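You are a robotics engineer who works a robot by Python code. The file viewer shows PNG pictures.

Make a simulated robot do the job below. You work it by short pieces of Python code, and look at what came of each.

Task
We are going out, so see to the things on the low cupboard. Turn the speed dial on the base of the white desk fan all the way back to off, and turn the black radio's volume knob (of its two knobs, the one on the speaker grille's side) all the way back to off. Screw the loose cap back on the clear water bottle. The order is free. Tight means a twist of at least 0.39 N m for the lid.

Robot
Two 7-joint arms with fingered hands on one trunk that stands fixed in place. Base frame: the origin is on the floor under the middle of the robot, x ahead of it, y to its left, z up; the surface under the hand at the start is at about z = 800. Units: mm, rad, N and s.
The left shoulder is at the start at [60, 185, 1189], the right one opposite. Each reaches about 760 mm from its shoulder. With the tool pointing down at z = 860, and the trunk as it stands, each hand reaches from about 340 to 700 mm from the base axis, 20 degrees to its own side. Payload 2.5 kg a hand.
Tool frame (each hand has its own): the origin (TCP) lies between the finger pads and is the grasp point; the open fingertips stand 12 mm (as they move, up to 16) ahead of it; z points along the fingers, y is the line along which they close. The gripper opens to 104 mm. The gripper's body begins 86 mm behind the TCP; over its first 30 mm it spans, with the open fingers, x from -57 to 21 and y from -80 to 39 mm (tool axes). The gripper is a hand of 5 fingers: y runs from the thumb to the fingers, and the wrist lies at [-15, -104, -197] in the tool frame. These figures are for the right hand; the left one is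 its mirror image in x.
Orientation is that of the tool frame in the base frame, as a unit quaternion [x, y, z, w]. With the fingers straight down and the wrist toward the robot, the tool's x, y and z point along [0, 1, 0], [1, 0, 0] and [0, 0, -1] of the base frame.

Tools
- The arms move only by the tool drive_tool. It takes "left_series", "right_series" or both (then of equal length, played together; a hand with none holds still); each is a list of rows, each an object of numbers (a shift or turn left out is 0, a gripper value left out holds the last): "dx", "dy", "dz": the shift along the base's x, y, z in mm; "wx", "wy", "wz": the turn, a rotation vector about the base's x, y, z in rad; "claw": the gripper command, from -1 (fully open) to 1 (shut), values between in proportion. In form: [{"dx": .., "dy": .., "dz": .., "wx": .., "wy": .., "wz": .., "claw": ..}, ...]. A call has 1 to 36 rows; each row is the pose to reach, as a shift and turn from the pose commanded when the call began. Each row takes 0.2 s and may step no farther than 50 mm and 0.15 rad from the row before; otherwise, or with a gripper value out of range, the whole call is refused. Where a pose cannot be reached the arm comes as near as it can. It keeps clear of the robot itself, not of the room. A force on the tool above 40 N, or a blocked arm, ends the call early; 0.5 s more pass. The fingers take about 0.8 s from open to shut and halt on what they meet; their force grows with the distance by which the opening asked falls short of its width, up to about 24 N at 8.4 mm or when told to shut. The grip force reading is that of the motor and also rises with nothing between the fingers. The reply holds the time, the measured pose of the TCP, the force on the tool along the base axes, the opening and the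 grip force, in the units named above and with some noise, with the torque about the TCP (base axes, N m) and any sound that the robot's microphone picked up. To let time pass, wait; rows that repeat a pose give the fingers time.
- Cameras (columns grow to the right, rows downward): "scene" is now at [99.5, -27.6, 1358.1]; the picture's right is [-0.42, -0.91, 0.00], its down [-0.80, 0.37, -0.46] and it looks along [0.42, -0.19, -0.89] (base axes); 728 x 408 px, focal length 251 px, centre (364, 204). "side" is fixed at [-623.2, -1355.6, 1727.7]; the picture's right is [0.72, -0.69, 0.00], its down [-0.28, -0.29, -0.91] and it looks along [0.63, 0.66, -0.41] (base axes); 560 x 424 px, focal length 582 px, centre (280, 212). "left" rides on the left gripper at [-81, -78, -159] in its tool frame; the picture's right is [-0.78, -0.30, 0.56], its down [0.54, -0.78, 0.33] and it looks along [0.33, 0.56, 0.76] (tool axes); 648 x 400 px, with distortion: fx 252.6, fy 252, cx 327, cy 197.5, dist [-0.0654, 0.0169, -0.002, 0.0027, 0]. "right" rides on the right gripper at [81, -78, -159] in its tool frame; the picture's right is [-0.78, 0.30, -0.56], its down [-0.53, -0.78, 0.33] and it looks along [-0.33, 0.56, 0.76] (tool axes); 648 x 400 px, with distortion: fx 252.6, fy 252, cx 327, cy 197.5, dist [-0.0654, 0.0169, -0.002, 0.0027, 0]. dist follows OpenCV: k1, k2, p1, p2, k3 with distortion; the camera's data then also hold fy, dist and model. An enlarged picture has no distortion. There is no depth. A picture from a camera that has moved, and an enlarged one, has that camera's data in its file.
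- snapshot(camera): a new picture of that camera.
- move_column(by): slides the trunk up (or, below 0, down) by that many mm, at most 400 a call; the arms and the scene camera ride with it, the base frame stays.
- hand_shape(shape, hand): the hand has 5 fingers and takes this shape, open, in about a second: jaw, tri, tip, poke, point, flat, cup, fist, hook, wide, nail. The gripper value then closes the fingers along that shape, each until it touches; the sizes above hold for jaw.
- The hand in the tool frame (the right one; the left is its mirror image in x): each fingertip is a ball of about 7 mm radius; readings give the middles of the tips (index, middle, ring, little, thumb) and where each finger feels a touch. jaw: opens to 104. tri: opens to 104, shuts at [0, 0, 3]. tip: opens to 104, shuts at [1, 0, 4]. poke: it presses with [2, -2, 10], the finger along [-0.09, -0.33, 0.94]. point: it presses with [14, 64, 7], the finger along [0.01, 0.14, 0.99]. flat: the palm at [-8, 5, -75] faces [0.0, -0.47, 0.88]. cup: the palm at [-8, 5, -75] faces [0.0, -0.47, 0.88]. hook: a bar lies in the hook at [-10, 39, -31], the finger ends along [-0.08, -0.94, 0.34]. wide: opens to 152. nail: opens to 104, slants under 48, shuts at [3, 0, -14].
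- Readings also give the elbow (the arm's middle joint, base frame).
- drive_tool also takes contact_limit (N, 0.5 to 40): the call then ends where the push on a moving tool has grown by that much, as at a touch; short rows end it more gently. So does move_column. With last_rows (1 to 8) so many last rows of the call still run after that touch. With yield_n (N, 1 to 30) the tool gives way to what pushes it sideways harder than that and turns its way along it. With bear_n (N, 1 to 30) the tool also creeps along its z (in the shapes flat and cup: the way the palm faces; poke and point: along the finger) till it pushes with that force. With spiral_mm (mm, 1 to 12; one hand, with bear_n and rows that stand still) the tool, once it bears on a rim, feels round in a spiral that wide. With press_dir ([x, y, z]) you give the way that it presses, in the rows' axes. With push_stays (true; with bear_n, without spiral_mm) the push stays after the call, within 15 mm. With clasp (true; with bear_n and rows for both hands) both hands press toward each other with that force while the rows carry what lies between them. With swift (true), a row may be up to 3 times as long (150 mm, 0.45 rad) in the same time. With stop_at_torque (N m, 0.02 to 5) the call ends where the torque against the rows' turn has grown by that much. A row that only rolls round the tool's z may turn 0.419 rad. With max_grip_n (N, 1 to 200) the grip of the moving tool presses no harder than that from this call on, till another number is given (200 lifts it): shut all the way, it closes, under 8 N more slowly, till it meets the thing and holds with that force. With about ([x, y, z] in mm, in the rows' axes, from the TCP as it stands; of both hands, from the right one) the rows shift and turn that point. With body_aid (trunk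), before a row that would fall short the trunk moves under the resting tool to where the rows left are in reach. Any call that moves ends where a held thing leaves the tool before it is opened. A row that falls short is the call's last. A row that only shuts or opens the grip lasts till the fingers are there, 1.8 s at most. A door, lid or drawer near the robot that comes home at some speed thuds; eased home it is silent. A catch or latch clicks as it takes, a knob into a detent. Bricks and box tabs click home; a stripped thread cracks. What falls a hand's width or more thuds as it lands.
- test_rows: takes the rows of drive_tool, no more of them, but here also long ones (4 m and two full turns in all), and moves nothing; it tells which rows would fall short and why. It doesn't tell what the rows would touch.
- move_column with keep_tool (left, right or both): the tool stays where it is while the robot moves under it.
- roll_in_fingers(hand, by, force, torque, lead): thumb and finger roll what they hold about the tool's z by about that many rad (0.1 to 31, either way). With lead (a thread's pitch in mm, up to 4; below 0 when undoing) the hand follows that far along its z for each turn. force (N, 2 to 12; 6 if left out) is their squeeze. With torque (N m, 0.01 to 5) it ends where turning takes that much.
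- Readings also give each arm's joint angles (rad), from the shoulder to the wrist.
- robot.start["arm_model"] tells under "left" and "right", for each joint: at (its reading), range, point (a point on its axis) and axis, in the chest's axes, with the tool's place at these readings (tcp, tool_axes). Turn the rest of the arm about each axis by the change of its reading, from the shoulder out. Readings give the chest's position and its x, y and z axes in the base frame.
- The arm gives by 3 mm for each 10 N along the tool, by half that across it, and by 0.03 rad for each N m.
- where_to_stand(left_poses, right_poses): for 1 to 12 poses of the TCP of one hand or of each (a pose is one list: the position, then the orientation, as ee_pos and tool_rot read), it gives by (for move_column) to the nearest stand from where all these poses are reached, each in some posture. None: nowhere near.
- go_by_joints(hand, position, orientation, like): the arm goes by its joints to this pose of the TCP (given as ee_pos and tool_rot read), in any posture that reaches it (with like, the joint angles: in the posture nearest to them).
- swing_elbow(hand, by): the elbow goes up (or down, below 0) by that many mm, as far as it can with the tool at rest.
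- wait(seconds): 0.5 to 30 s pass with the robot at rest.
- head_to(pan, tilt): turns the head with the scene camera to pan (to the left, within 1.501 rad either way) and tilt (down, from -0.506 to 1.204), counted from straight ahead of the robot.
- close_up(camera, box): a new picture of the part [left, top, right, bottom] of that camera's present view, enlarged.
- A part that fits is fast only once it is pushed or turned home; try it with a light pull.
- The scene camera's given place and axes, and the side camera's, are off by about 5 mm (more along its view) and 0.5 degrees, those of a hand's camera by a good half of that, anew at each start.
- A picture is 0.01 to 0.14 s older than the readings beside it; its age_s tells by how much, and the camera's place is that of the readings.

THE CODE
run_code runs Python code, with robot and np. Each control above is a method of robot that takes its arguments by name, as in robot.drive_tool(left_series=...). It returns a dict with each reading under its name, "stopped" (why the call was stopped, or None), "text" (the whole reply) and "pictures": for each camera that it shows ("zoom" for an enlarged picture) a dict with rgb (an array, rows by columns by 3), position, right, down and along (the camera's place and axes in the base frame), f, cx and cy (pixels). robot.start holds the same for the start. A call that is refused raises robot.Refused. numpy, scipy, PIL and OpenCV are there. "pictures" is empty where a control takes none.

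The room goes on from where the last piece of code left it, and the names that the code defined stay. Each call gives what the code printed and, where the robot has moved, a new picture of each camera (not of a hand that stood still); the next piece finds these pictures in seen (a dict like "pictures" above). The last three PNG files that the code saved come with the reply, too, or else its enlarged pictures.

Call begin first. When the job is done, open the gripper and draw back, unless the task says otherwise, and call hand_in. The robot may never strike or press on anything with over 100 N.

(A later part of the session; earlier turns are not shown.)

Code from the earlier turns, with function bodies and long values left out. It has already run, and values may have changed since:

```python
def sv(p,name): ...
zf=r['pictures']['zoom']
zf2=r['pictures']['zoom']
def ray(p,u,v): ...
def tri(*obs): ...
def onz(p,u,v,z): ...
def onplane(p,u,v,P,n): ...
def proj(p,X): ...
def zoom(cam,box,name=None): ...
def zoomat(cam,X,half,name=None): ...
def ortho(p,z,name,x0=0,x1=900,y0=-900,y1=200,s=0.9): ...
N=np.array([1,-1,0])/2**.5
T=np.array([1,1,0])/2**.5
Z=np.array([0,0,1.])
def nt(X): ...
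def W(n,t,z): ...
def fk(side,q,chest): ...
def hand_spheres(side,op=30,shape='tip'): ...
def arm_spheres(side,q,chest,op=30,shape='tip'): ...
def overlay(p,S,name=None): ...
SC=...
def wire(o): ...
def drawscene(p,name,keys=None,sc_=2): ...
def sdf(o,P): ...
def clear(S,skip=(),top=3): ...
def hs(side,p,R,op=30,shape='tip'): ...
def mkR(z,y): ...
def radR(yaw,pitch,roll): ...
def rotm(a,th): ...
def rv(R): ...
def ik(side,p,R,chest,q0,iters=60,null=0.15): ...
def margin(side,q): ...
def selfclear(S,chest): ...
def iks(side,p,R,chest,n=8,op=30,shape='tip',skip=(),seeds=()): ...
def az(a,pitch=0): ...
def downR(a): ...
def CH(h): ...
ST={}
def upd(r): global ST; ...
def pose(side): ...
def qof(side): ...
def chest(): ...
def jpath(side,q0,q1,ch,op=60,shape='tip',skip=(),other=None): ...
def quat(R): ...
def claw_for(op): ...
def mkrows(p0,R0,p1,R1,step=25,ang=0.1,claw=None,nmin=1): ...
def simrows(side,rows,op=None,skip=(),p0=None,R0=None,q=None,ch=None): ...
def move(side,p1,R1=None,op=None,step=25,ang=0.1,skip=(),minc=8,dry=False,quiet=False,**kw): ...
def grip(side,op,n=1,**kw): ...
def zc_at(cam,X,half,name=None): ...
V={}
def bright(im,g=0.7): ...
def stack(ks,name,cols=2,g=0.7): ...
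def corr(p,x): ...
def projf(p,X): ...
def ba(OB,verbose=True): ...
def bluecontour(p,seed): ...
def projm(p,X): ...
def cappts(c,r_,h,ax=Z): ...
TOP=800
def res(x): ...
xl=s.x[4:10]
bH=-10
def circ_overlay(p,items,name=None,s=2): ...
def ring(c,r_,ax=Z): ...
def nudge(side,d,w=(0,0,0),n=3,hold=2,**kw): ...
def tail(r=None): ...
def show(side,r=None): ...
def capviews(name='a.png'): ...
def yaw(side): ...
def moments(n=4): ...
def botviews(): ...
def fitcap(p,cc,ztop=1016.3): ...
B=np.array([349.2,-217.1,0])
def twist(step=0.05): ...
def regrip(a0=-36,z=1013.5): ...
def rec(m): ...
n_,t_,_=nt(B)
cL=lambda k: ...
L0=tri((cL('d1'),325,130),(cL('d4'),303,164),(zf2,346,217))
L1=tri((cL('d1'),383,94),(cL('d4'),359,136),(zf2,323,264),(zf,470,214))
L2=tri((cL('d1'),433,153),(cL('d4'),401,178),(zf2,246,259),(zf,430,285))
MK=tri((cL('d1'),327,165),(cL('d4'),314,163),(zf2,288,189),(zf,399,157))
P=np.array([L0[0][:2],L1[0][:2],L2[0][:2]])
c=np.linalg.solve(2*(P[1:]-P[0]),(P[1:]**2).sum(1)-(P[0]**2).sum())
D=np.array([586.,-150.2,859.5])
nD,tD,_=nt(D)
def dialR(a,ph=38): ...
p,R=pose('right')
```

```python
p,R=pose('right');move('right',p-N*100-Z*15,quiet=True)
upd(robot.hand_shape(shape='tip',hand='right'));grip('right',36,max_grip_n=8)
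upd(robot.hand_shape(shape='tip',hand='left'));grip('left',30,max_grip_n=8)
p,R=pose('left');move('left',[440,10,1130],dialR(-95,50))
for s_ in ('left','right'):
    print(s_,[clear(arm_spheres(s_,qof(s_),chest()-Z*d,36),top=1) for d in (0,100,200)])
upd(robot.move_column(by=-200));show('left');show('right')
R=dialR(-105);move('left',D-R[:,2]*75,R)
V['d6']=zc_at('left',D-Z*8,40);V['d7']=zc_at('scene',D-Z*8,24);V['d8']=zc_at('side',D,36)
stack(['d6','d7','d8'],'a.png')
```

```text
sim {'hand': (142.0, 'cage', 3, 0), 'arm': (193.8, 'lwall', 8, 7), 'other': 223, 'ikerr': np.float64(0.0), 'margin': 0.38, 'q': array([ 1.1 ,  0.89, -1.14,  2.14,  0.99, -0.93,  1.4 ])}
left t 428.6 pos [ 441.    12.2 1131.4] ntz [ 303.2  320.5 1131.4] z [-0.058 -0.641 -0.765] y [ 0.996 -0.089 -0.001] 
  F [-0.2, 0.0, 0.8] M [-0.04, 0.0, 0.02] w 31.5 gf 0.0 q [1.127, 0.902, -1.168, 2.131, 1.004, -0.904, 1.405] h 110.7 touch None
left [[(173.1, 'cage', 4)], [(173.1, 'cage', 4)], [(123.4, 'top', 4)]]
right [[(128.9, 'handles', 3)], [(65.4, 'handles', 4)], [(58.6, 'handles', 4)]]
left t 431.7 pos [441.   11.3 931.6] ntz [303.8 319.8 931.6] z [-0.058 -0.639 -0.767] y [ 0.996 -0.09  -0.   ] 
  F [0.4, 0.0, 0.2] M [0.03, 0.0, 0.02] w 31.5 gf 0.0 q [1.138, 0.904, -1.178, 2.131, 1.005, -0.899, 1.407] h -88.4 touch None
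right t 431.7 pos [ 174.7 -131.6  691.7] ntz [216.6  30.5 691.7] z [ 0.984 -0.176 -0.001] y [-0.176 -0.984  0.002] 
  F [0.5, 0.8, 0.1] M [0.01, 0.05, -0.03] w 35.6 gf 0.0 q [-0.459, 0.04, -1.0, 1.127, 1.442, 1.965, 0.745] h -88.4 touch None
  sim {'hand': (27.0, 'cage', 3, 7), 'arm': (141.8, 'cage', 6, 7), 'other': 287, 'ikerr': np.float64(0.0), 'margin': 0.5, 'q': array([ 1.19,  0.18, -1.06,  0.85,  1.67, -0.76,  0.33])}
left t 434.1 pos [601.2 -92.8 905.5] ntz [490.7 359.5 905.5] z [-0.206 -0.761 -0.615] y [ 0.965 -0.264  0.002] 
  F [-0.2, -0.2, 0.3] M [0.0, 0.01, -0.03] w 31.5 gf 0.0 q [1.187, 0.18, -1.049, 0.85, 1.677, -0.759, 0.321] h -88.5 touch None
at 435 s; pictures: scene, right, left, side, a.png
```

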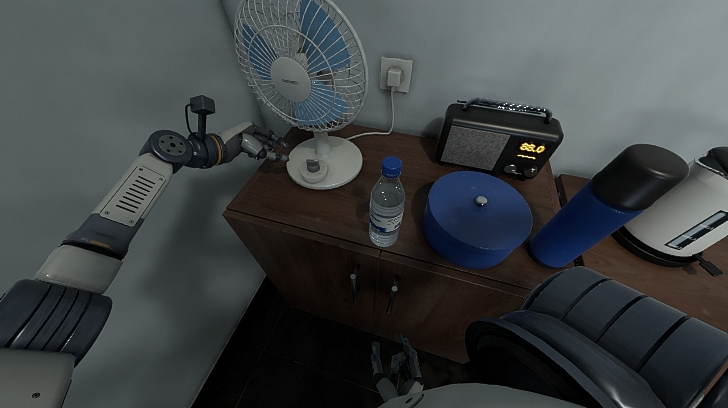

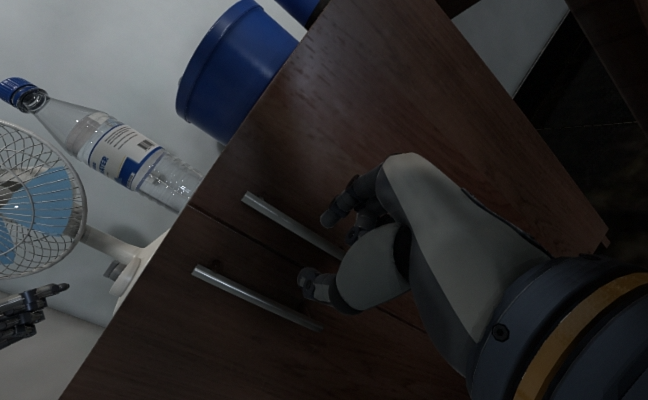

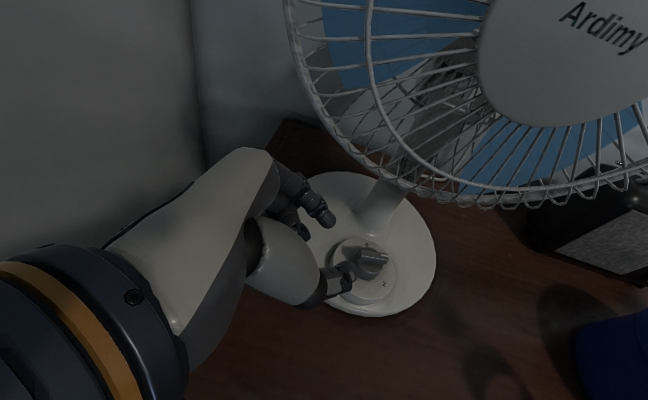

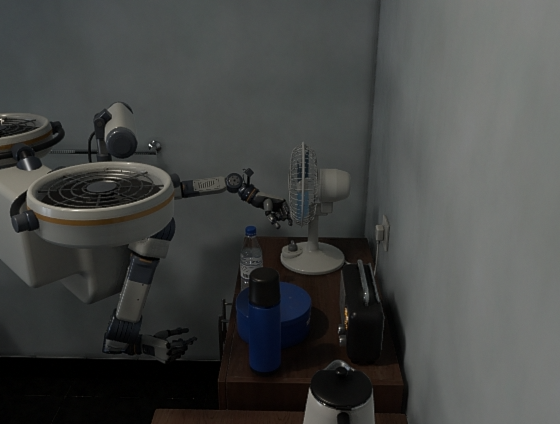

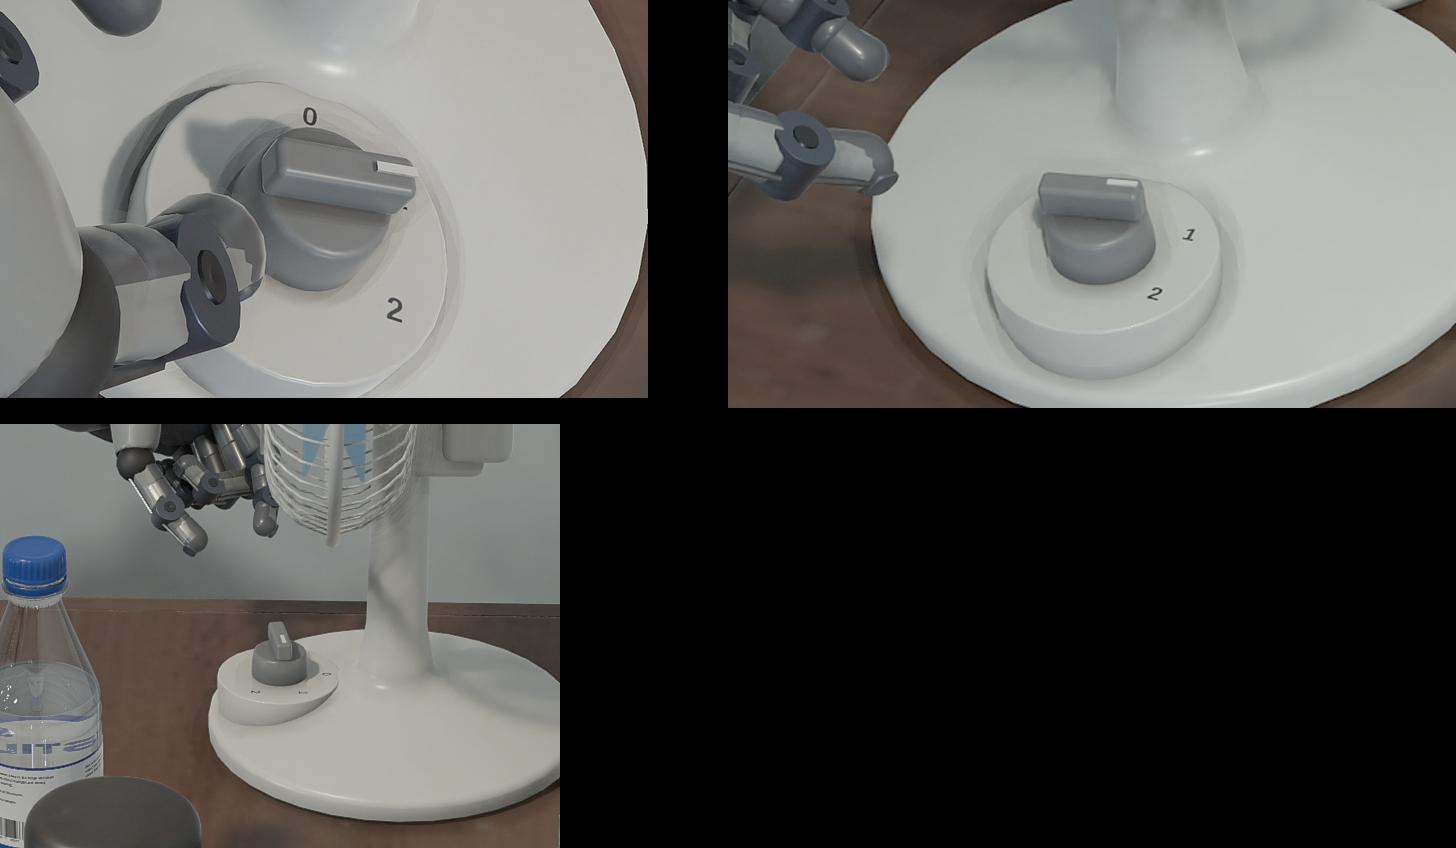

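```python
L0=tri((cL('d1'),325,130),(cL('d4'),303,164),(cL('d6'),310,117));L2=tri((cL('d1'),433,153),(cL('d4'),401,178),(cL('d6'),394,310));MK=tri((cL('d1'),327,165),(cL('d4'),314,163),(cL('d6'),396,169))
print(L0,L2,MK)
print(tri((cL('d6'),396,169),(V['d7'],394,182),(V['d8'],283,214)),tri((cL('d6'),394,310),(V['d7'],427,293),(V['d8'],255,268)))
zp=(L0[0][2]+L2[0][2])/2;zt=MK[0][2]
L1=onz(cL('d1'),383,94,zp);P=np.array([L0[0][:2],L1[:2],L2[0][:2]]);c=np.linalg.solve(2*(P[1:]-P[0]),(P[1:]**2).sum(1)-(P[0]**2).sum());print('centre',c,[np.degrees(np.arctan2(*(x-c)[::-1])).round() for x in P],'mark az',np.degrees(np.arctan2(*(MK[0][:2]-c)[::-1])))
def barpts(c,a,z0,z1,hl=12.5,hw=4):
    u=az(a);w=az(a+90);P=[]
    for z in (z0,z1):
        cs=[np.r_[c,z]+u*i*hl+w*j*hw for i,j in((1,1),(1,-1),(-1,-1),(-1,1),(1,1))]
        P+=[cs[i]*(1-s)+cs[i+1]*s for i in range(4) for s in np.linspace(0,1,12)]
    return np.array(P)
it=[ring(np.r_[c,zp],13),ring(np.r_[c,zp+15],13),barpts(c,-105,zp+15,zt)]
stack([circ_overlay(cL(k),it,s=2)[150:650,400:1000] for k in('d6','d1')],'a.png',g=1)
```

```text
(array([ 605.9, -167.8,  839. ]), [0.4, 0.4, 0.6]) (array([ 561.6, -155.6,  838.8]), [0.5, 0.1, 0.6]) (array([ 581.3, -157.8,  865. ]), [0.6, 0.6, 0.5])
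(array([ 580.7, -158.5,  862.4]), [1.1, 0.9, 0.6]) (array([ 560.7, -156.8,  835. ]), [1.1, 0.7, 0.5])
centre [ 587.18794445 -149.21631646] [np.float64(-45.0), np.float64(-105.0), np.float64(-166.0)] mark az -124.4480233521853
at 435 s; pictures: a.png
```

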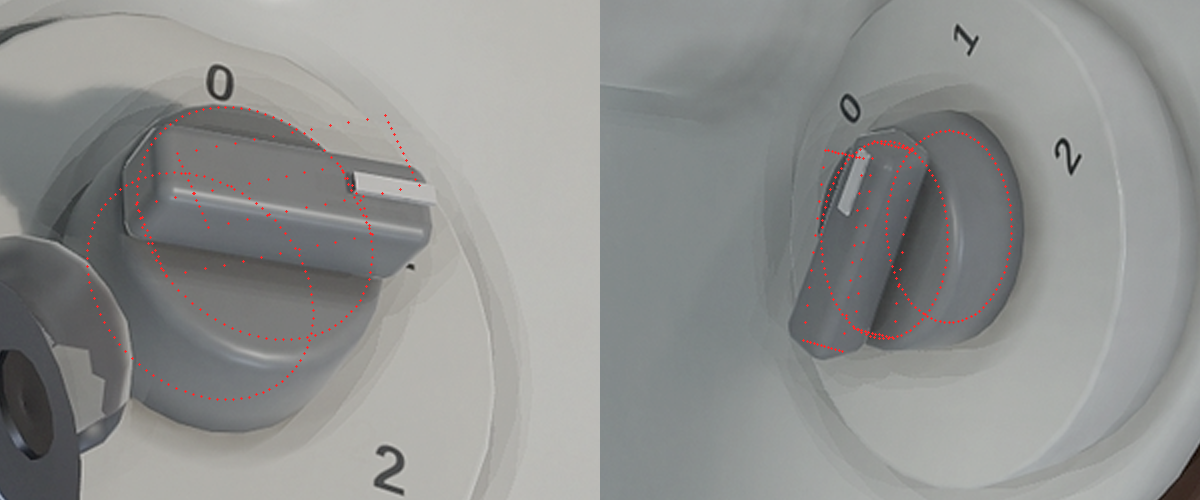

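```python
p6=cL('d6')
for a,b_ in (((279,139),(411,159)),((285,172),(413,185)),((378,166),(417,172))):
    A_,B_=onz(p6,*a,864.5),onz(p6,*b_,864.5);d=B_-A_;print(A_,B_,np.degrees(np.arctan2(d[1],d[0])).round(1),np.linalg.norm(d).round(1))
A_,B_=onz(zf,318,147,864),onz(zf,415,156,864);d=B_-A_;print('scene',np.degrees(np.arctan2(d[1],d[0])).round(1))
c=np.array([586.3,-149.6])
it=[ring(np.r_[c,zp],14.7),ring(np.r_[c,zp+14],14.7),barpts(c,-122,zp+14,864.5,14.3,4.3)]
stack([circ_overlay(cL(k),it,s=2)[150:650,400:1000] for k in('d6','d1','d4')],'a.png',g=1,cols=3)
```

```text
[ 597.6 -138.4  864.5] [ 581.6 -162.4  864.5] -123.7 28.8
[ 591.2 -135.   864.5] [ 577.  -158.7  864.5] -120.9 27.6
[ 583.6 -154.4  864.5] [ 578.8 -161.6  864.5] -123.7 8.7
scene -121.9
at 435 s; pictures: a.png
```

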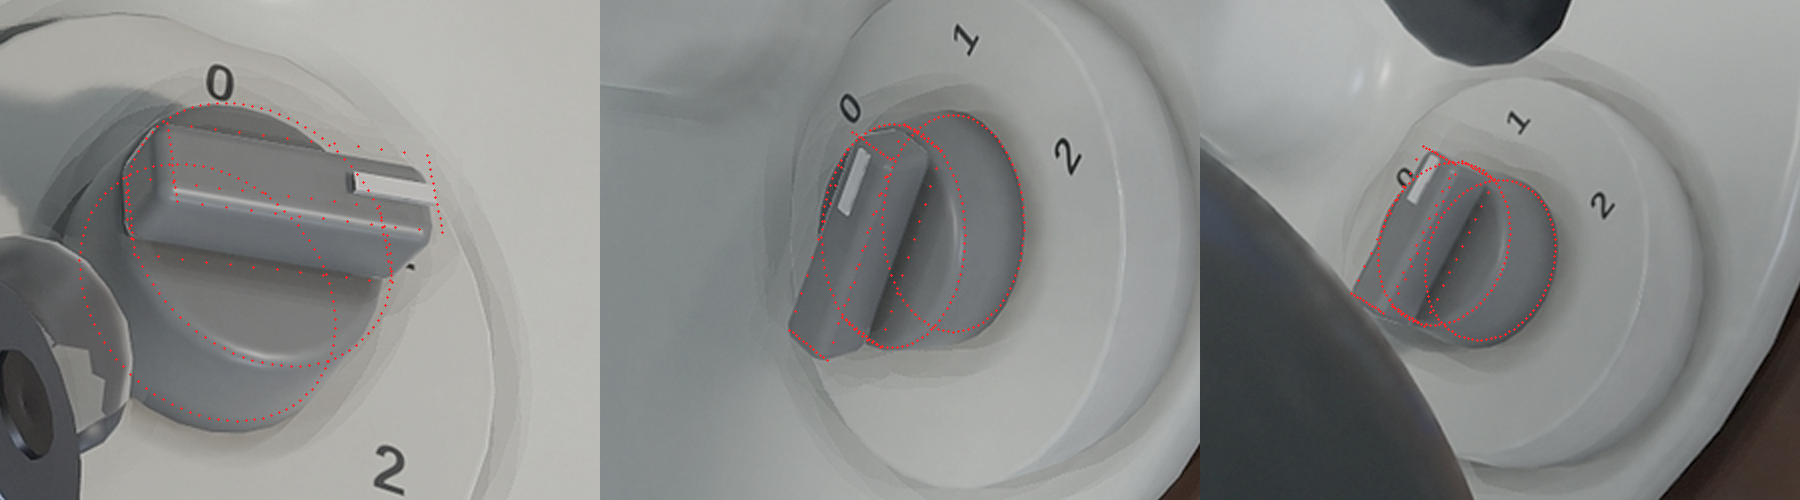

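```python
D=np.array([586.3,-149.6,860.3]);nD,tD,_=nt(D)
SC['dial']=('cyl',nD,tD,14.7,837,865);SC['fanring']=('cyl',nD,tD,34,TOP,838.5)
def settle(side,p1,R1,tol=0.9,n=3,**kw):
    for i in range(n):
        p,R=pose(side);d=np.array(p1)-p;w=rv(R1@R.T)
        if np.linalg.norm(d)<tol and np.linalg.norm(w)<0.015: break
        rows=[dict(zip(('dx','dy','dz','wx','wy','wz'),[float(x) for x in np.r_[d*0.6,w*0.6]]))]*3
        upd(robot.drive_tool(**{side+'_series':rows},**kw))
        if ST['stopped']: print(ST['stopped']);break
    print('settle err',(np.array(p1)-pose(side)[0]).round(1))
R=dialR(-112)
print(robot.test_rows(left_series=mkrows(*pose('left'),D-R[:,2]*3.5,R))['text'][:300])
move('left',D-R[:,2]*40,R,op=26,step=10,skip=('dial',))
move('left',D-R[:,2]*12+Z*2,R,step=5,skip=('dial',),contact_limit=2.5)
V['d6']=zc_at('left',D-Z*4,40)
move('left',D-R[:,2]*3.5+Z*0.5,R,step=3,skip=('dial',),contact_limit=2.5)
settle('left',D-R[:,2]*3.5,R,contact_limit=2.5);show('left')
def dialviews(extra=[]):
    V['d9']=zc_at('left',D-Z*4,45);V['d7']=zc_at('scene',D-Z*8,22);V['d8']=zc_at('side',D,24)
    stack(extra+['d9','d7','d8'],'a.png')
dialviews(['d6'])
```

```text
every row is in reach
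left fingertips at the last pose, as now bent (base frame): [[606.0, -159.0, 860.0], [600.0, -107.0, 883.0], [602.0, -90.0, 876.0], [606.0, -79.0, 871.0], [565.0, -141.0, 860.0]]
  sim {'hand': (18.4, 'cage', 1, 3), 'arm': (112.3, 'cage', 6, 3), 'other': 276, 'ikerr': np.float64(0.0), 'margin': 0.35, 'q': array([ 1.24, -0.06, -0.92,  0.42,  1.79, -0.89, -0.06])}
left t 438.1 pos [ 596.8 -120.6  884.7] ntz [507.3 336.7 884.7] z [-0.294 -0.734 -0.612] y [ 0.929 -0.371 -0.002] 
  F [-0.3, -0.7, 0.1] M [0.0, -0.01, 0.01] w 23.8 gf 0.1 q [1.236, -0.047, -0.942, 0.431, 1.801, -0.883, -0.052] h -88.5 touch None
  sim {'hand': (17.0, 'cage', 1, 4), 'arm': (101.5, 'cage', 6, 5), 'other': 273, 'ikerr': np.float64(0.0), 'margin': 0.3, 'q': array([ 1.21, -0.1 , -0.92,  0.41,  1.76, -0.84, -0.07])}
left t 439.9 pos [ 591.  -140.3  868.6] ntz [517.1 318.7 868.6] z [-0.29  -0.729 -0.62 ] y [ 0.928 -0.373  0.005] 
  F [-0.5, 0.4, 0.6] M [0.02, -0.03, 0.03] w 24.6 gf 0.2 q [1.237, -0.068, -1.133, 0.428, 1.976, -0.789, -0.075] h -88.3 touch None
  sim {'hand': (14.3, 'fanring', 4, 3), 'arm': (98.5, 'cage', 6, 3), 'other': 272, 'ikerr': np.float64(0.0), 'margin': 0.29, 'q': array([ 1.22, -0.11, -1.04,  0.38,  1.9 , -0.81, -0.1 ])}
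left t 441.3 pos [ 586.6 -147.4  863. ] ntz [519.  310.6 863. ] z [-0.298 -0.732 -0.613] y [ 0.928 -0.373 -0.006] 
  F [0.2, -0.6, 0.5] M [-0.01, 0.01, 0.02] w 24.6 gf 0.0 q [1.26, -0.084, -1.283, 0.398, 2.154, -0.759, -0.105] h -88.9 touch None
settle err [ 0.7  0.3 -0.4]
left t 442.1 pos [ 586.6 -147.3  862.9] ntz [518.9 310.6 862.9] z [-0.299 -0.729 -0.616] y [ 0.926 -0.379 -0.001] 
  F [-0.11, 0.15, 0.28] M [-0.02, 0.0, 0.01] w 24.6 gf 0.2 q [1.26, -0.087, -1.279, 0.393, 2.152, -0.763, -0.119] h -88.9 touch None
at 443 s; pictures: scene, left, side, a.png
```

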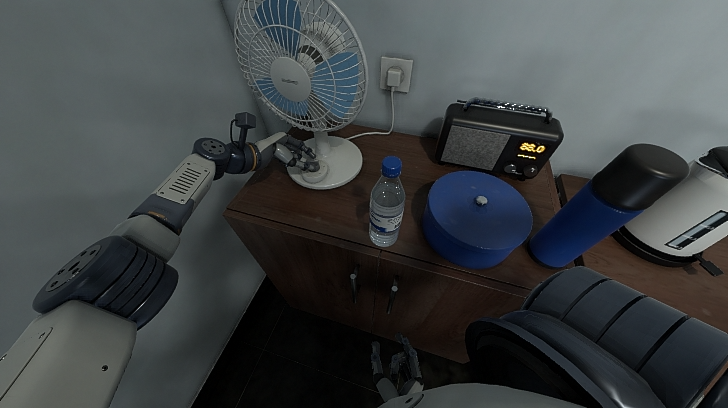

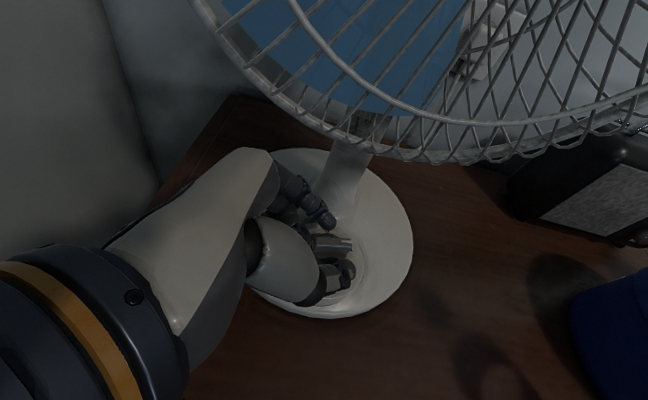

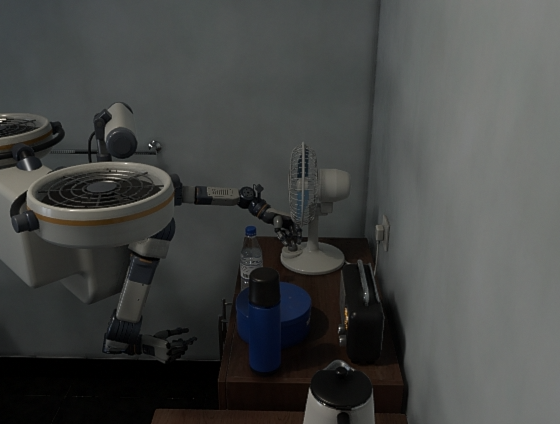

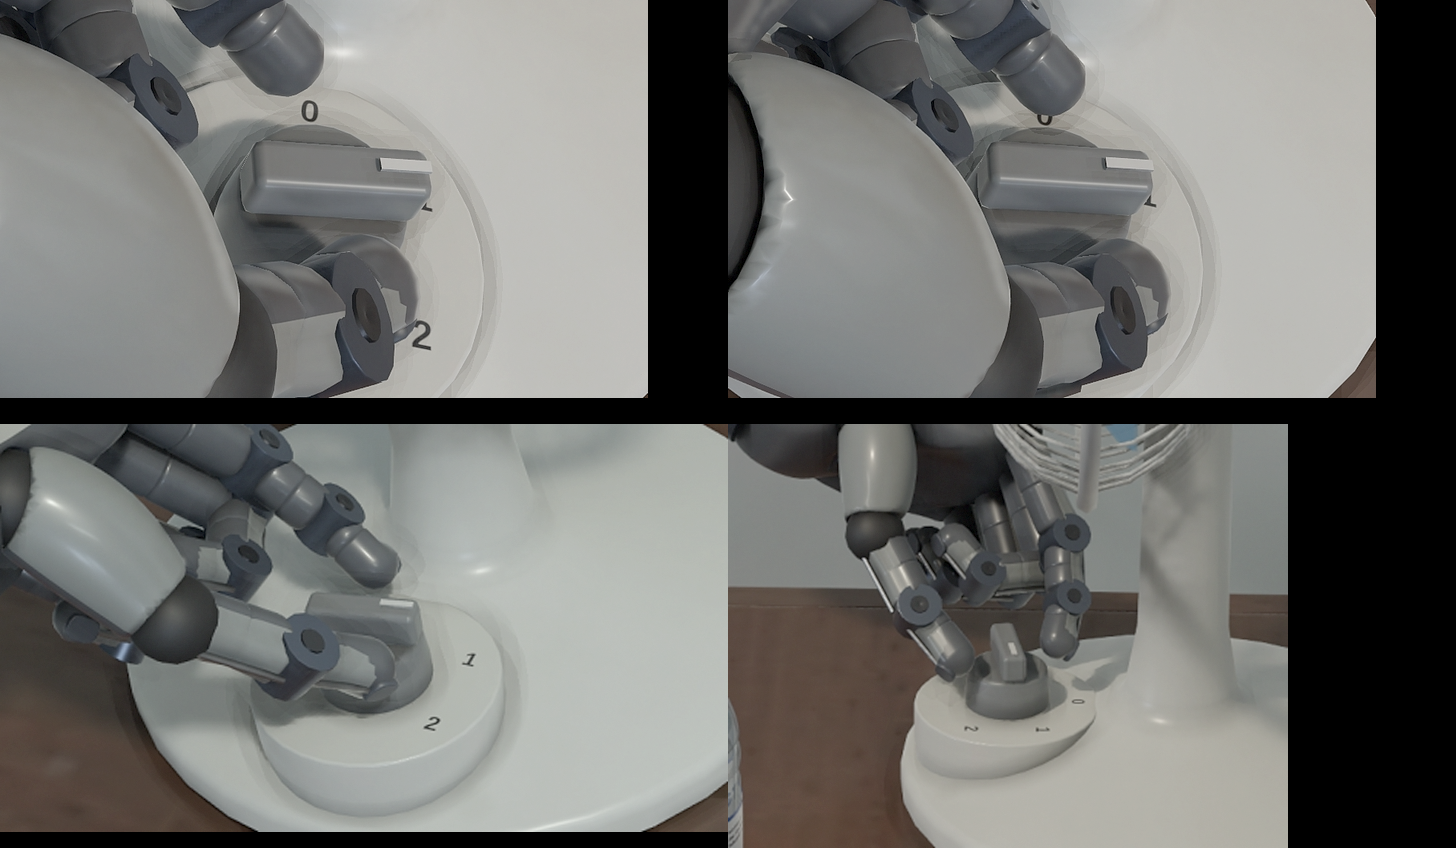

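```python
upd(robot.drive_tool(left_series=[{'claw':1.0}]*3,max_grip_n=10));show('left');print(ST['left_fingertips'])
def dturn(deg,step=2.5,tq=0.2):
    p,R=pose('left');n=int(np.ceil(abs(deg)/step))
    rows=[{'wz':float(np.radians(deg)*(i+1)/n)} for i in range(n)]
    upd(robot.drive_tool(left_series=rows,about=(R[:,2]*3.5).tolist(),stop_at_torque=tq))
    p,R=pose('left');print('az',round(yaw('left')-90,1),'tip mid err',(p+R[:,2]*3.5-D).round(1));show('left')
    S=arm_spheres('left',qof('left'),chest(),12);print('  clear',clear(S[S[:,4]!=4],skip=('dial',),top=2))
V['d6']=zc_at('left',D-Z*4,45)
dturn(20)
dialviews(['d6'])
```

```text
left t 446.7 pos [ 587.2 -148.3  863. ] ntz [520.1 310.3 863. ] z [-0.298 -0.729 -0.616] y [ 0.926 -0.377 -0.001] 
  F [0.65, -0.55, 0.17] M [-0.01, 0.02, 0.0] w 2.5 gf 9.8 q [1.26, -0.087, -1.279, 0.391, 2.152, -0.763, -0.117] h -88.9 touch [[0.1, 6.2, 5.6], None, None, None, [5.1, -11.7, 9.3]]
[[-0.6, 9.2, 4.8], [8.5, -3.2, -55.6], [25.2, -5.9, -63.0], [35.6, -6.6, -68.3], [0.1, -11.6, 3.0]]
az -92.5 tip mid err [ 0.1 -1.4 -0.3]
left t 449.2 pos [ 586.5 -148.2  862.2] ntz [519.5 309.9 862.2] z [-0.034 -0.787 -0.616] y [ 0.999 -0.044  0.001] 
  F [0.9, -3.4, 0.7] M [0.03, 0.04, 0.02] w 2.1 gf 9.9 q [1.679, 0.0, -2.382, 1.07, 2.011, 0.108, 1.255] h -89.0 touch [[-1.0, 4.8, 4.3], None, None, None, [3.3, -11.2, 9.8]]
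   ['heard: click']
  clear [(21.6, 'fanring', 3), (26.5, 'cage', 1)]
at 450 s; pictures: scene, left, side, a.png
```

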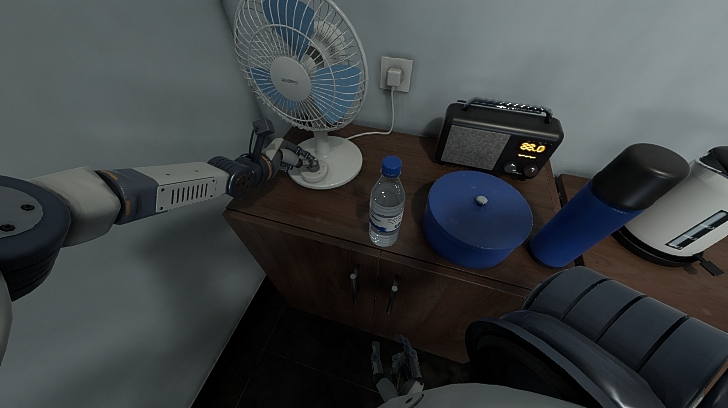

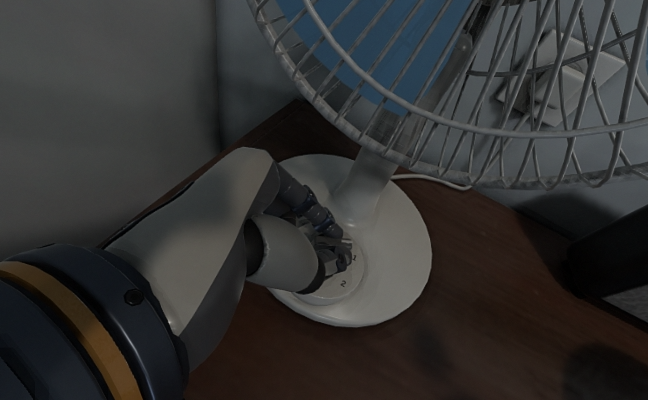

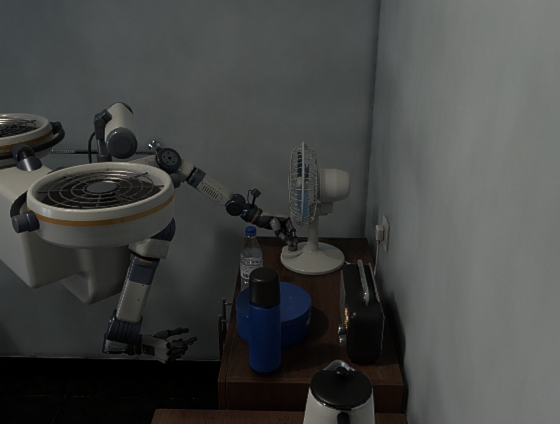

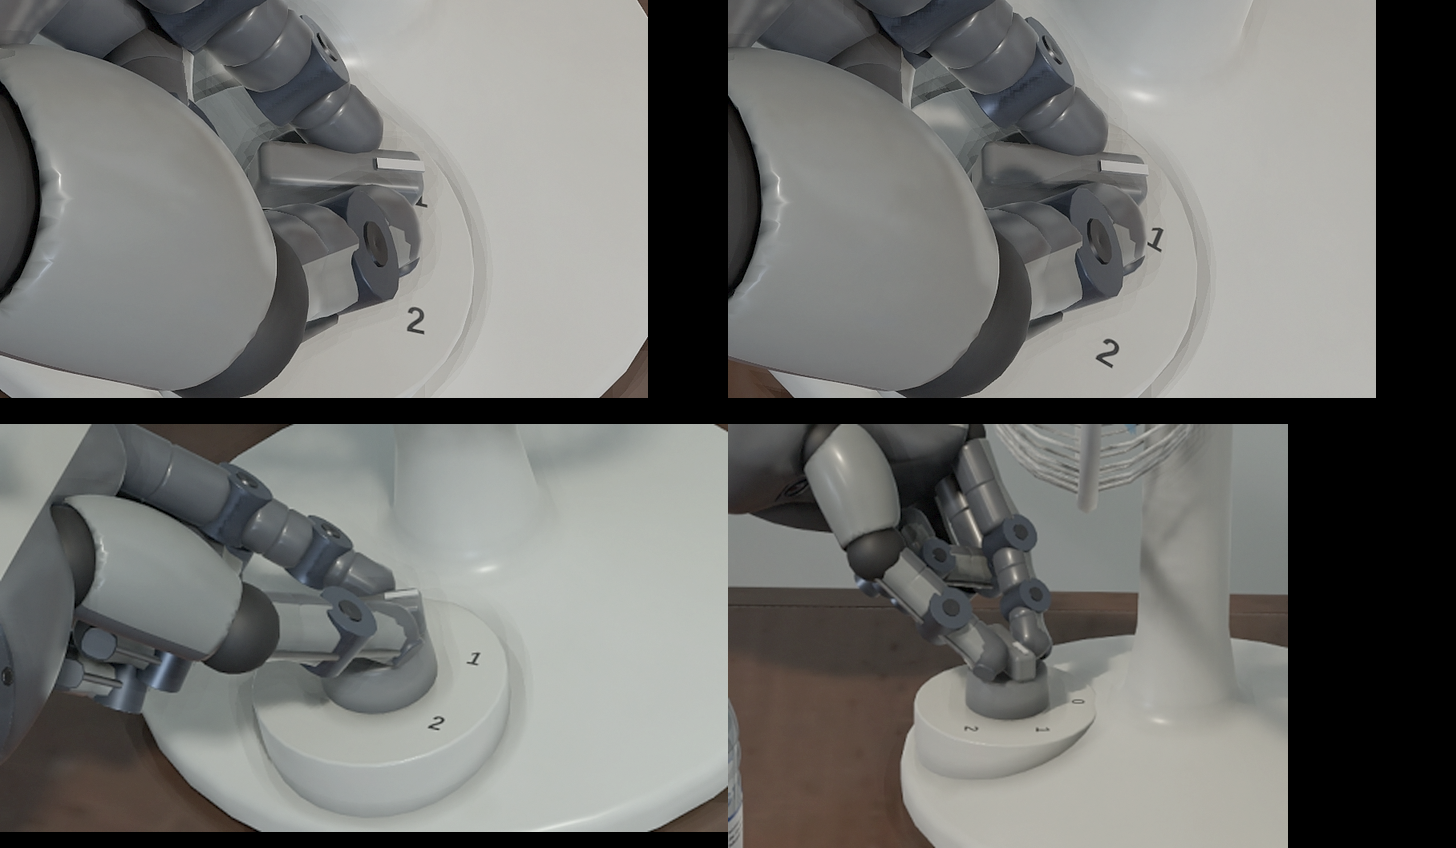

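```python
dturn(22)
V['d6']=zc_at('left',D-Z*4,45)
dturn(20,step=2)
dialviews(['d6'])
```

```text
az -83.4 tip mid err [2.1 0.3 0.1]
left t 453.1 pos [ 588.1 -146.5  862.5] ntz [519.4 312.3 862.5] z [ 0.092 -0.789 -0.608] y [0.993 0.114 0.002] 
  F [1.3, -5.2, -0.7] M [0.01, -0.01, -0.02] w 4.1 gf 9.9 q [1.789, -0.11, -2.567, 1.19, 2.847, 0.286, 0.738] h -89.2 touch [[-1.2, 3.6, 4.3], None, None, None, [-1.0, -5.8, 3.6]]
   ['left hand out of reach, approached as far as the arm can: row 5 (row 5: joint 3, 5 at its end (1 is at the shoulder); short by 2.0 mm and 0.052 rad)']
  clear [(22.4, 'fanring', 3), (31.4, 'cage', 1)]
az -83.1 tip mid err [ 2.5  0.8 -0.1]
left t 454.0 pos [ 588.5 -146.   862.3] ntz [519.4 312.9 862.3] z [ 0.095 -0.79  -0.606] y [ 0.993  0.121 -0.001] 
  F [-0.3, -7.4, 0.0] M [-0.03, 0.01, -0.01] w 4.2 gf 10.3 q [1.787, -0.108, -2.567, 1.194, 2.852, 0.295, 0.74] h -89.2 touch [[-1.0, 3.5, 4.3], None, None, None, [-1.1, -5.2, 4.2]]
   ['left hand out of reach, approached as far as the arm can: row 2 (row 2: joint 3, 5 at its end (1 is at the shoulder); short by 1.0 mm and 0.07 rad)']
  clear [(22.3, 'fanring', 3), (31.0, 'fanbase', 3)]
at 455 s; pictures: scene, left, side, a.png
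```

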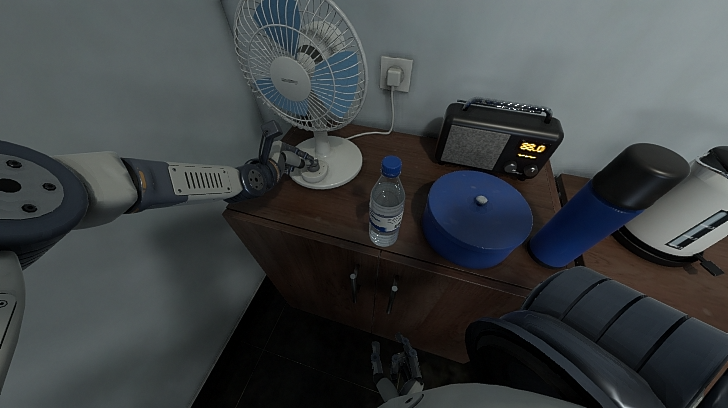

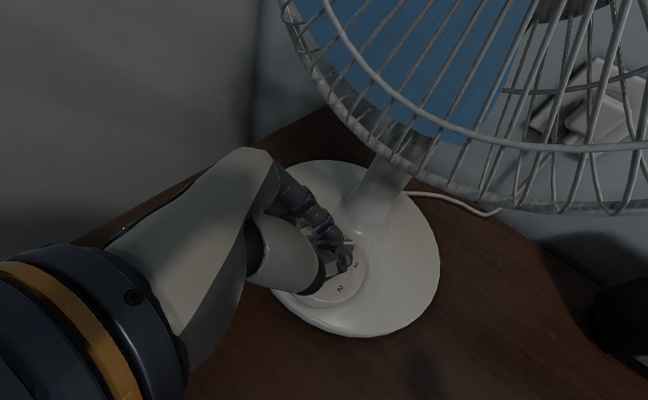

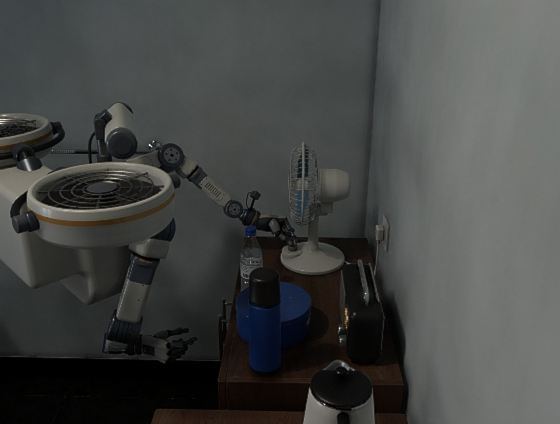

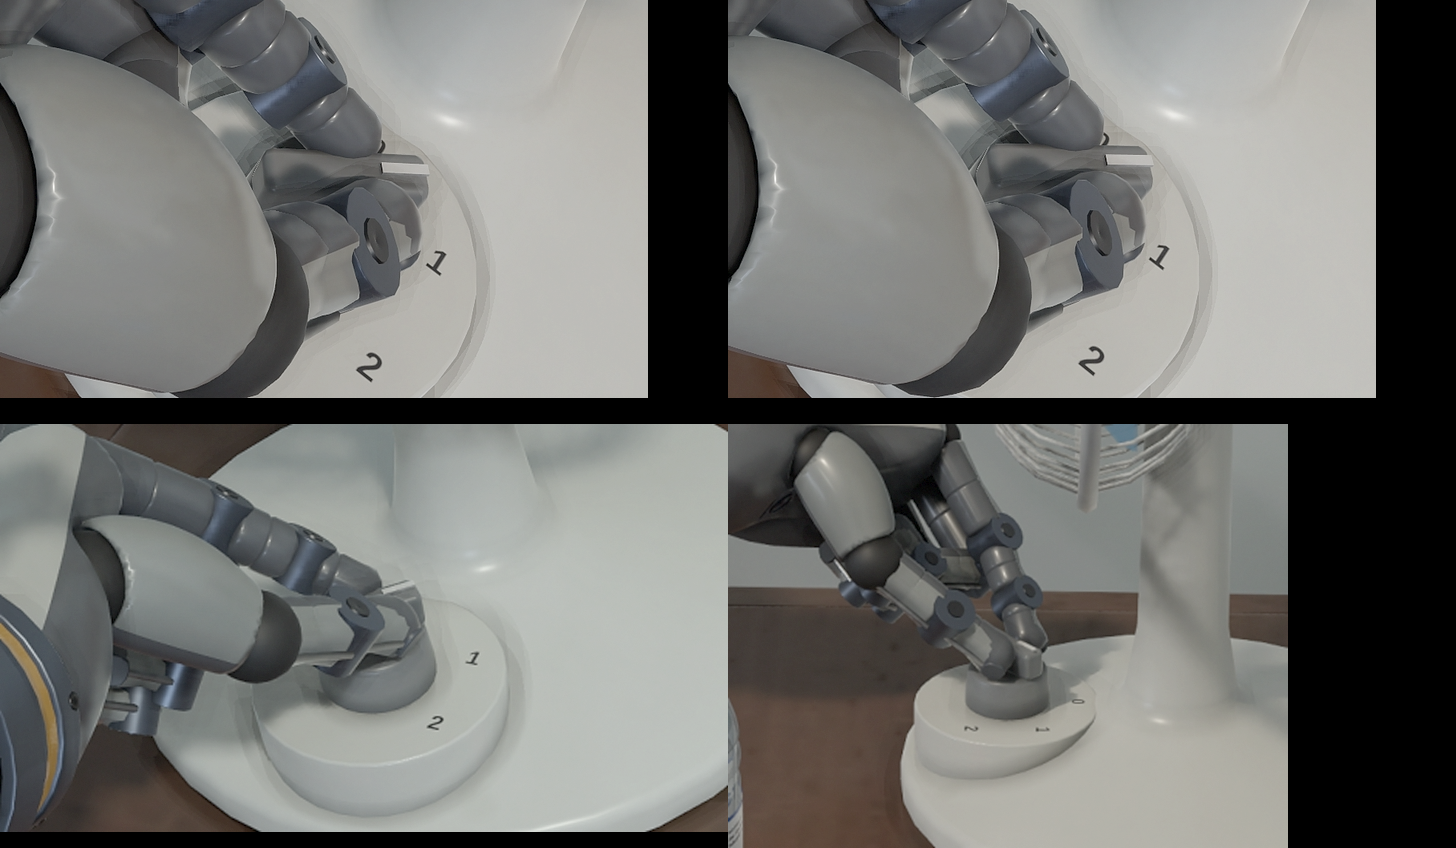

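```python
grip('left',26,n=2);show('left')
p,R=pose('left');R1=dialR(-90)
move('left',D-R1[:,2]*30+Z*5,R1,step=6,ang=0.03,skip=('dial',),contact_limit=3)
move('left',D-R1[:,2]*110-N*20,R1,step=15,skip=('dial',))
V['d6']=zc_at('left',D-Z*4,34);V['d7']=zc_at('scene',D-Z*8,22);stack(['d6','d7'],'a.png')
p,R=pose('left');R2=dialR(-84);P2=D-R2[:,2]*110-N*20
s=iks('left',P2,R2,chest(),n=0,seeds=[[1.05,0.3,-1.1,1.5,0.6,-0.7,1.6]]);print(s)
print(jpath('left',qof('left'),s[0][0],chest(),26))
```

```text
left t 459.0 pos [ 588.9 -146.2  862.8] ntz [519.8 313.  862.8] z [ 0.094 -0.792 -0.603] y [ 0.993  0.122 -0.005] 
  F [0.11, -0.72, 0.27] M [0.03, -0.01, 0.02] w 27.3 gf 0.1 q [1.785, -0.108, -2.566, 1.189, 2.857, 0.288, 0.737] h -89.2 touch None
  sim {'hand': (18.3, 'fanring', 4, 0), 'arm': (128.1, 'top', 6, 0), 'other': 279, 'ikerr': np.float64(0.0), 'margin': 0.04, 'q': array([ 1.77,  0.07, -2.39,  1.2 ,  2.48,  0.12,  0.81])}
left t 460.8 pos [ 585.  -125.5  884.1] ntz [502.4 324.9 884.1] z [ 0.005 -0.786 -0.618] y [1.    0.002 0.005] 
  F [1.3, -0.4, -0.6] M [0.04, -0.01, 0.01] w 27.3 gf 0.1 q [1.765, 0.084, -2.379, 1.22, 2.592, 0.133, 0.689] h -89.2 touch None
  sim {'hand': (33.1, 'cage', 3, 0), 'arm': (155.4, 'cage', 6, 0), 'other': 289, 'ikerr': np.float64(0.0), 'margin': 0.17, 'q': array([ 1.93,  0.36, -2.38,  1.48,  2.29,  0.08,  0.91])}
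left t 462.6 pos [573.1 -48.7 925.6] ntz [439.7 370.8 925.6] z [-0.005 -0.79  -0.613] y [ 1.    -0.002 -0.005] 
  F [0.1, 0.7, 0.1] M [0.04, -0.01, 0.01] w 27.3 gf 0.1 q [1.897, 0.38, -2.334, 1.471, 2.496, 0.058, 0.66] h -89.2 touch None
[(array([ 1.03,  0.49, -1.03,  1.61,  0.82, -0.8 ,  1.44]), 0.89, (162.6, 'cage', 5), 161, array([276., 296., 981.]))]
((45.5, 'cage', 3, np.float64(0.75)), 132, 1000000000, array([[ 572.,  -49.,  927.],
       [ 513., -105.,  916.],
       [ 480., -131.,  918.],
       [ 481., -132.,  923.],
       [ 513., -107.,  927.],
       [ 563.,  -48.,  928.]]))
at 463 s; pictures: scene, left, side, a.png
```

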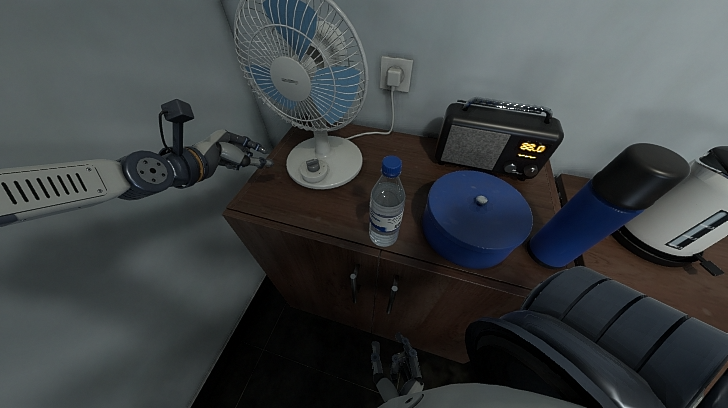

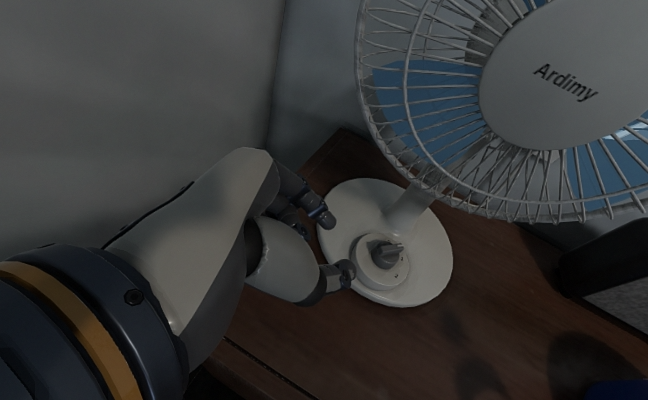

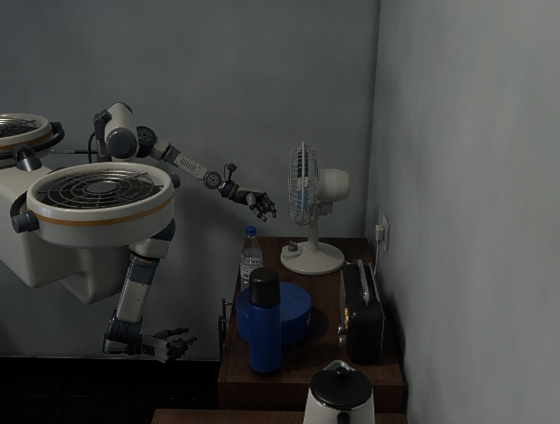

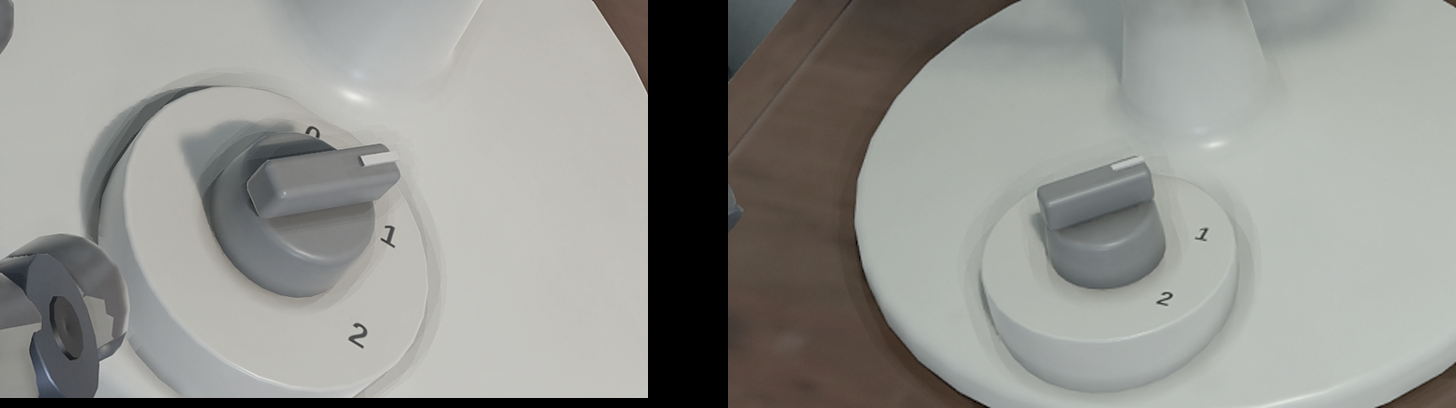

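```python
A_,B_=onz(cL('d6'),361,161,864.5),onz(cL('d6'),397,156,864.5);d=B_-A_;print('bar az',np.degrees(np.arctan2(d[1],d[0])).round(1),onz(cL('d6'),358,334,838.8))
print(ST['left_elbow'])
upd(robot.swing_elbow(hand='left',by=-220));show('left');print(ST['left_elbow'])
def seqrows(p0,R0,poses):
    return [dict(zip(('dx','dy','dz','wx','wy','wz'),[float(x) for x in np.r_[p-p0,rv(R@R0.T)]])) for p,R in poses]
D2=np.array([586.3,-149.6,846.8])
p0,R0=pose('left')
poses=[(D2-dialR(-92)[:,2]*d,dialR(-92)) for d in (80,40,3.5)]+[(D2-dialR(a)[:,2]*3.5,dialR(a)) for a in range(-88,-39,4)]
print(robot.test_rows(left_series=seqrows(p0,R0,poses))['text'][:500])
for a in (-95,-70,-50,-42):
    R=dialR(a,42);H=hs('left',D2-R[:,2]*3.5,R,36);q,e=ik('left',D2-R[:,2]*3.5,R,chest(),[1,0,-1.1,1.2,0.2,-0.9,1.9]);S=arm_spheres('left',q,chest(),36)
    print(a,clear(S[S[:,4]!=4],skip=('dial',),top=3))
```

```text
bar az -91.9 [ 562.6 -154.4  838.8]
[307.5, 274.8, 1171.0]
left t 465.4 pos [573.1 -49.  925.2] ntz [439.9 370.6 925.2] z [-0.006 -0.791 -0.612] y [ 1.    -0.003 -0.006] 
  F [0.6, 0.4, -0.3] M [0.0, -0.01, 0.0] w 27.3 gf 0.0 q [1.895, 0.38, -2.334, 1.47, 2.496, 0.058, 0.66] h -89.2 touch None
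   ['left hand out of reach, approached as far as the arm can: row 1']
[306.6, 271.6, 1168.7]
left hand would fall short: row 6, 7, 8, 9, 10, 11, 12, 13, 14, 15, 16 (row 6: joint 3, 5 at its end (1 is at the shoulder); short by 1.0 mm and 0.052 rad; another posture of the arm reaches the last pose; with body_aid the robot looks for a place from which the rows are in reach)
left fingertips at the last pose, as now bent (base frame): [[600.0, -133.0, 848.0], [549.0, -123.0, 873.0], [534.0, -115.0, 865.0], [524.0, -108.0, 861.0], [572.0, -165.0, 849.0]]
-95 [(15.3, 'fanring', 3), (21.0, 'fanbase', 3), (32.2, 'cage', 1)]
-70 [(15.4, 'fanring', 3), (27.2, 'fanbase', 3), (37.4, 'top', 3)]
-50 [(15.4, 'fanring', 3), (29.1, 'fanbase', 3), (36.9, 'cage', 5)]
-42 [(15.4, 'fanring', 3), (21.2, 'bottle', 6), (25.1, 'cage', 5)]
at 466 s; pictures: scene, side
```

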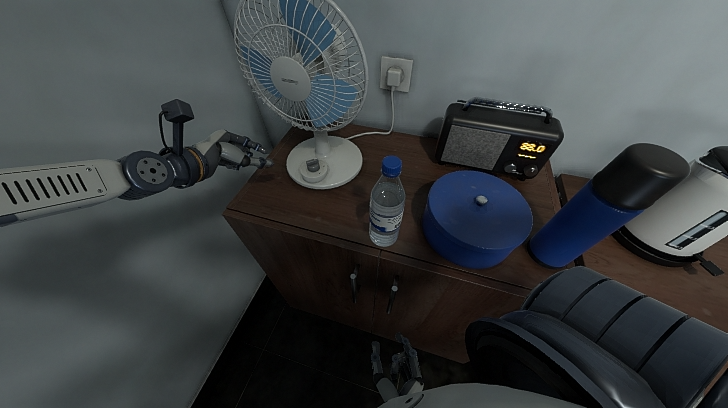

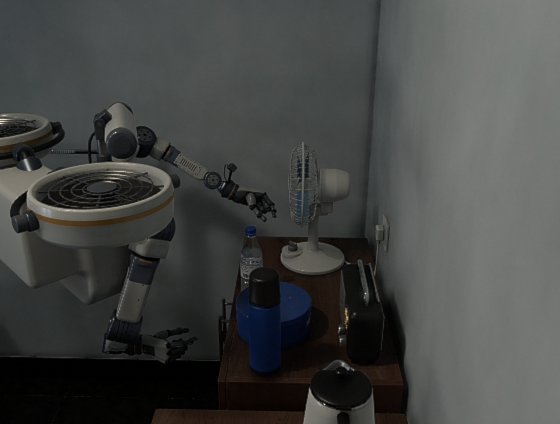

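```python
p,R=pose('left');move('left',p-N*55+T*20+Z*10,R)
R2=dialR(-84,42);P2=pose('left')[0]
s=iks('left',P2,R2,chest(),n=0,seeds=[[1.05,0.3,-1.1,1.5,0.6,-0.7,1.6]]);print(s)
jp=jpath('left',qof('left'),s[0][0],chest(),26);print(jp)
if jp[0][0]>60:
    upd(robot.go_by_joints(hand='left',position=P2.tolist(),orientation=quat(R2),like=s[0][0].tolist()));show('left');print(ST['left_elbow'])
p0,R0=pose('left')
for a0 in (-95,-90):
    poses=[(D2-dialR(a0,42)[:,2]*d,dialR(a0,42)) for d in (80,40,3.5)]+[(D2-dialR(a,42)[:,2]*3.5,dialR(a,42)) for a in range(a0+3,-41,3)]
    print(robot.test_rows(left_series=seqrows(p0,R0,poses))['text'][:300])
```

```text
sim {'hand': (77.6, 'cage', 4, 0), 'arm': (191.5, 'lwall', 6, 2), 'other': 305, 'ikerr': np.float64(0.0), 'margin': 0.21, 'q': array([ 1.96,  0.59, -2.36,  1.64,  2.25,  0.04,  0.8 ])}
left t 468.6 pos [547.3   4.8 937.5] ntz [383.6 390.4 937.5] z [-0.005 -0.79  -0.613] y [ 1.    -0.002 -0.005] 
  F [0.5, 0.9, -0.8] M [-0.03, 0.02, 0.03] w 27.3 gf 0.0 q [1.972, 0.59, -2.356, 1.655, 2.429, 0.04, 0.625] h -89.2 touch None
[(array([ 1.06,  0.67, -1.03,  1.74,  0.93, -0.85,  1.39]), 0.77, (202.5, 'cage', 5), 163, array([ 258.,  339., 1000.]))]
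((88.6, 'cage', 3, np.float64(0.65)), 137, 1000000000, array([[547.,   4., 937.],
       [498., -50., 931.],
       [472., -74., 931.],
       [475., -74., 933.],
       [504., -50., 936.],
       [549.,   5., 937.]]))
left t 471.6 pos [547.2   5.2 938.6] ntz [383.3 390.6 938.6] z [ 0.078 -0.738 -0.671] y [ 0.994  0.107 -0.003] 
  F [0.5, -0.1, -0.1] M [0.0, 0.0, 0.0] w 27.3 gf 0.1 q [1.033, 0.66, -0.99, 1.747, 0.925, -0.874, 1.372] h -89.0 touch None
[258.2, 336.8, 998.4]
every row is in reach
left fingertips at the last pose, as now bent (base frame): [[601.0, -135.0, 845.0], [553.0, -123.0, 873.0], [538.0, -113.0, 866.0], [529.0, -105.0, 863.0], [571.0, -165.0, 846.0]]
every row is in reach
left fingertips at the last pose, as now bent (base frame): [[601.0, -135.0, 845.0], [552.0, -124.0, 873.0], [537.0, -115.0, 866.0], [527.0, -107.0, 863.0], [572.0, -165.0, 846.0]]
at 472 s; pictures: scene, left, side
```

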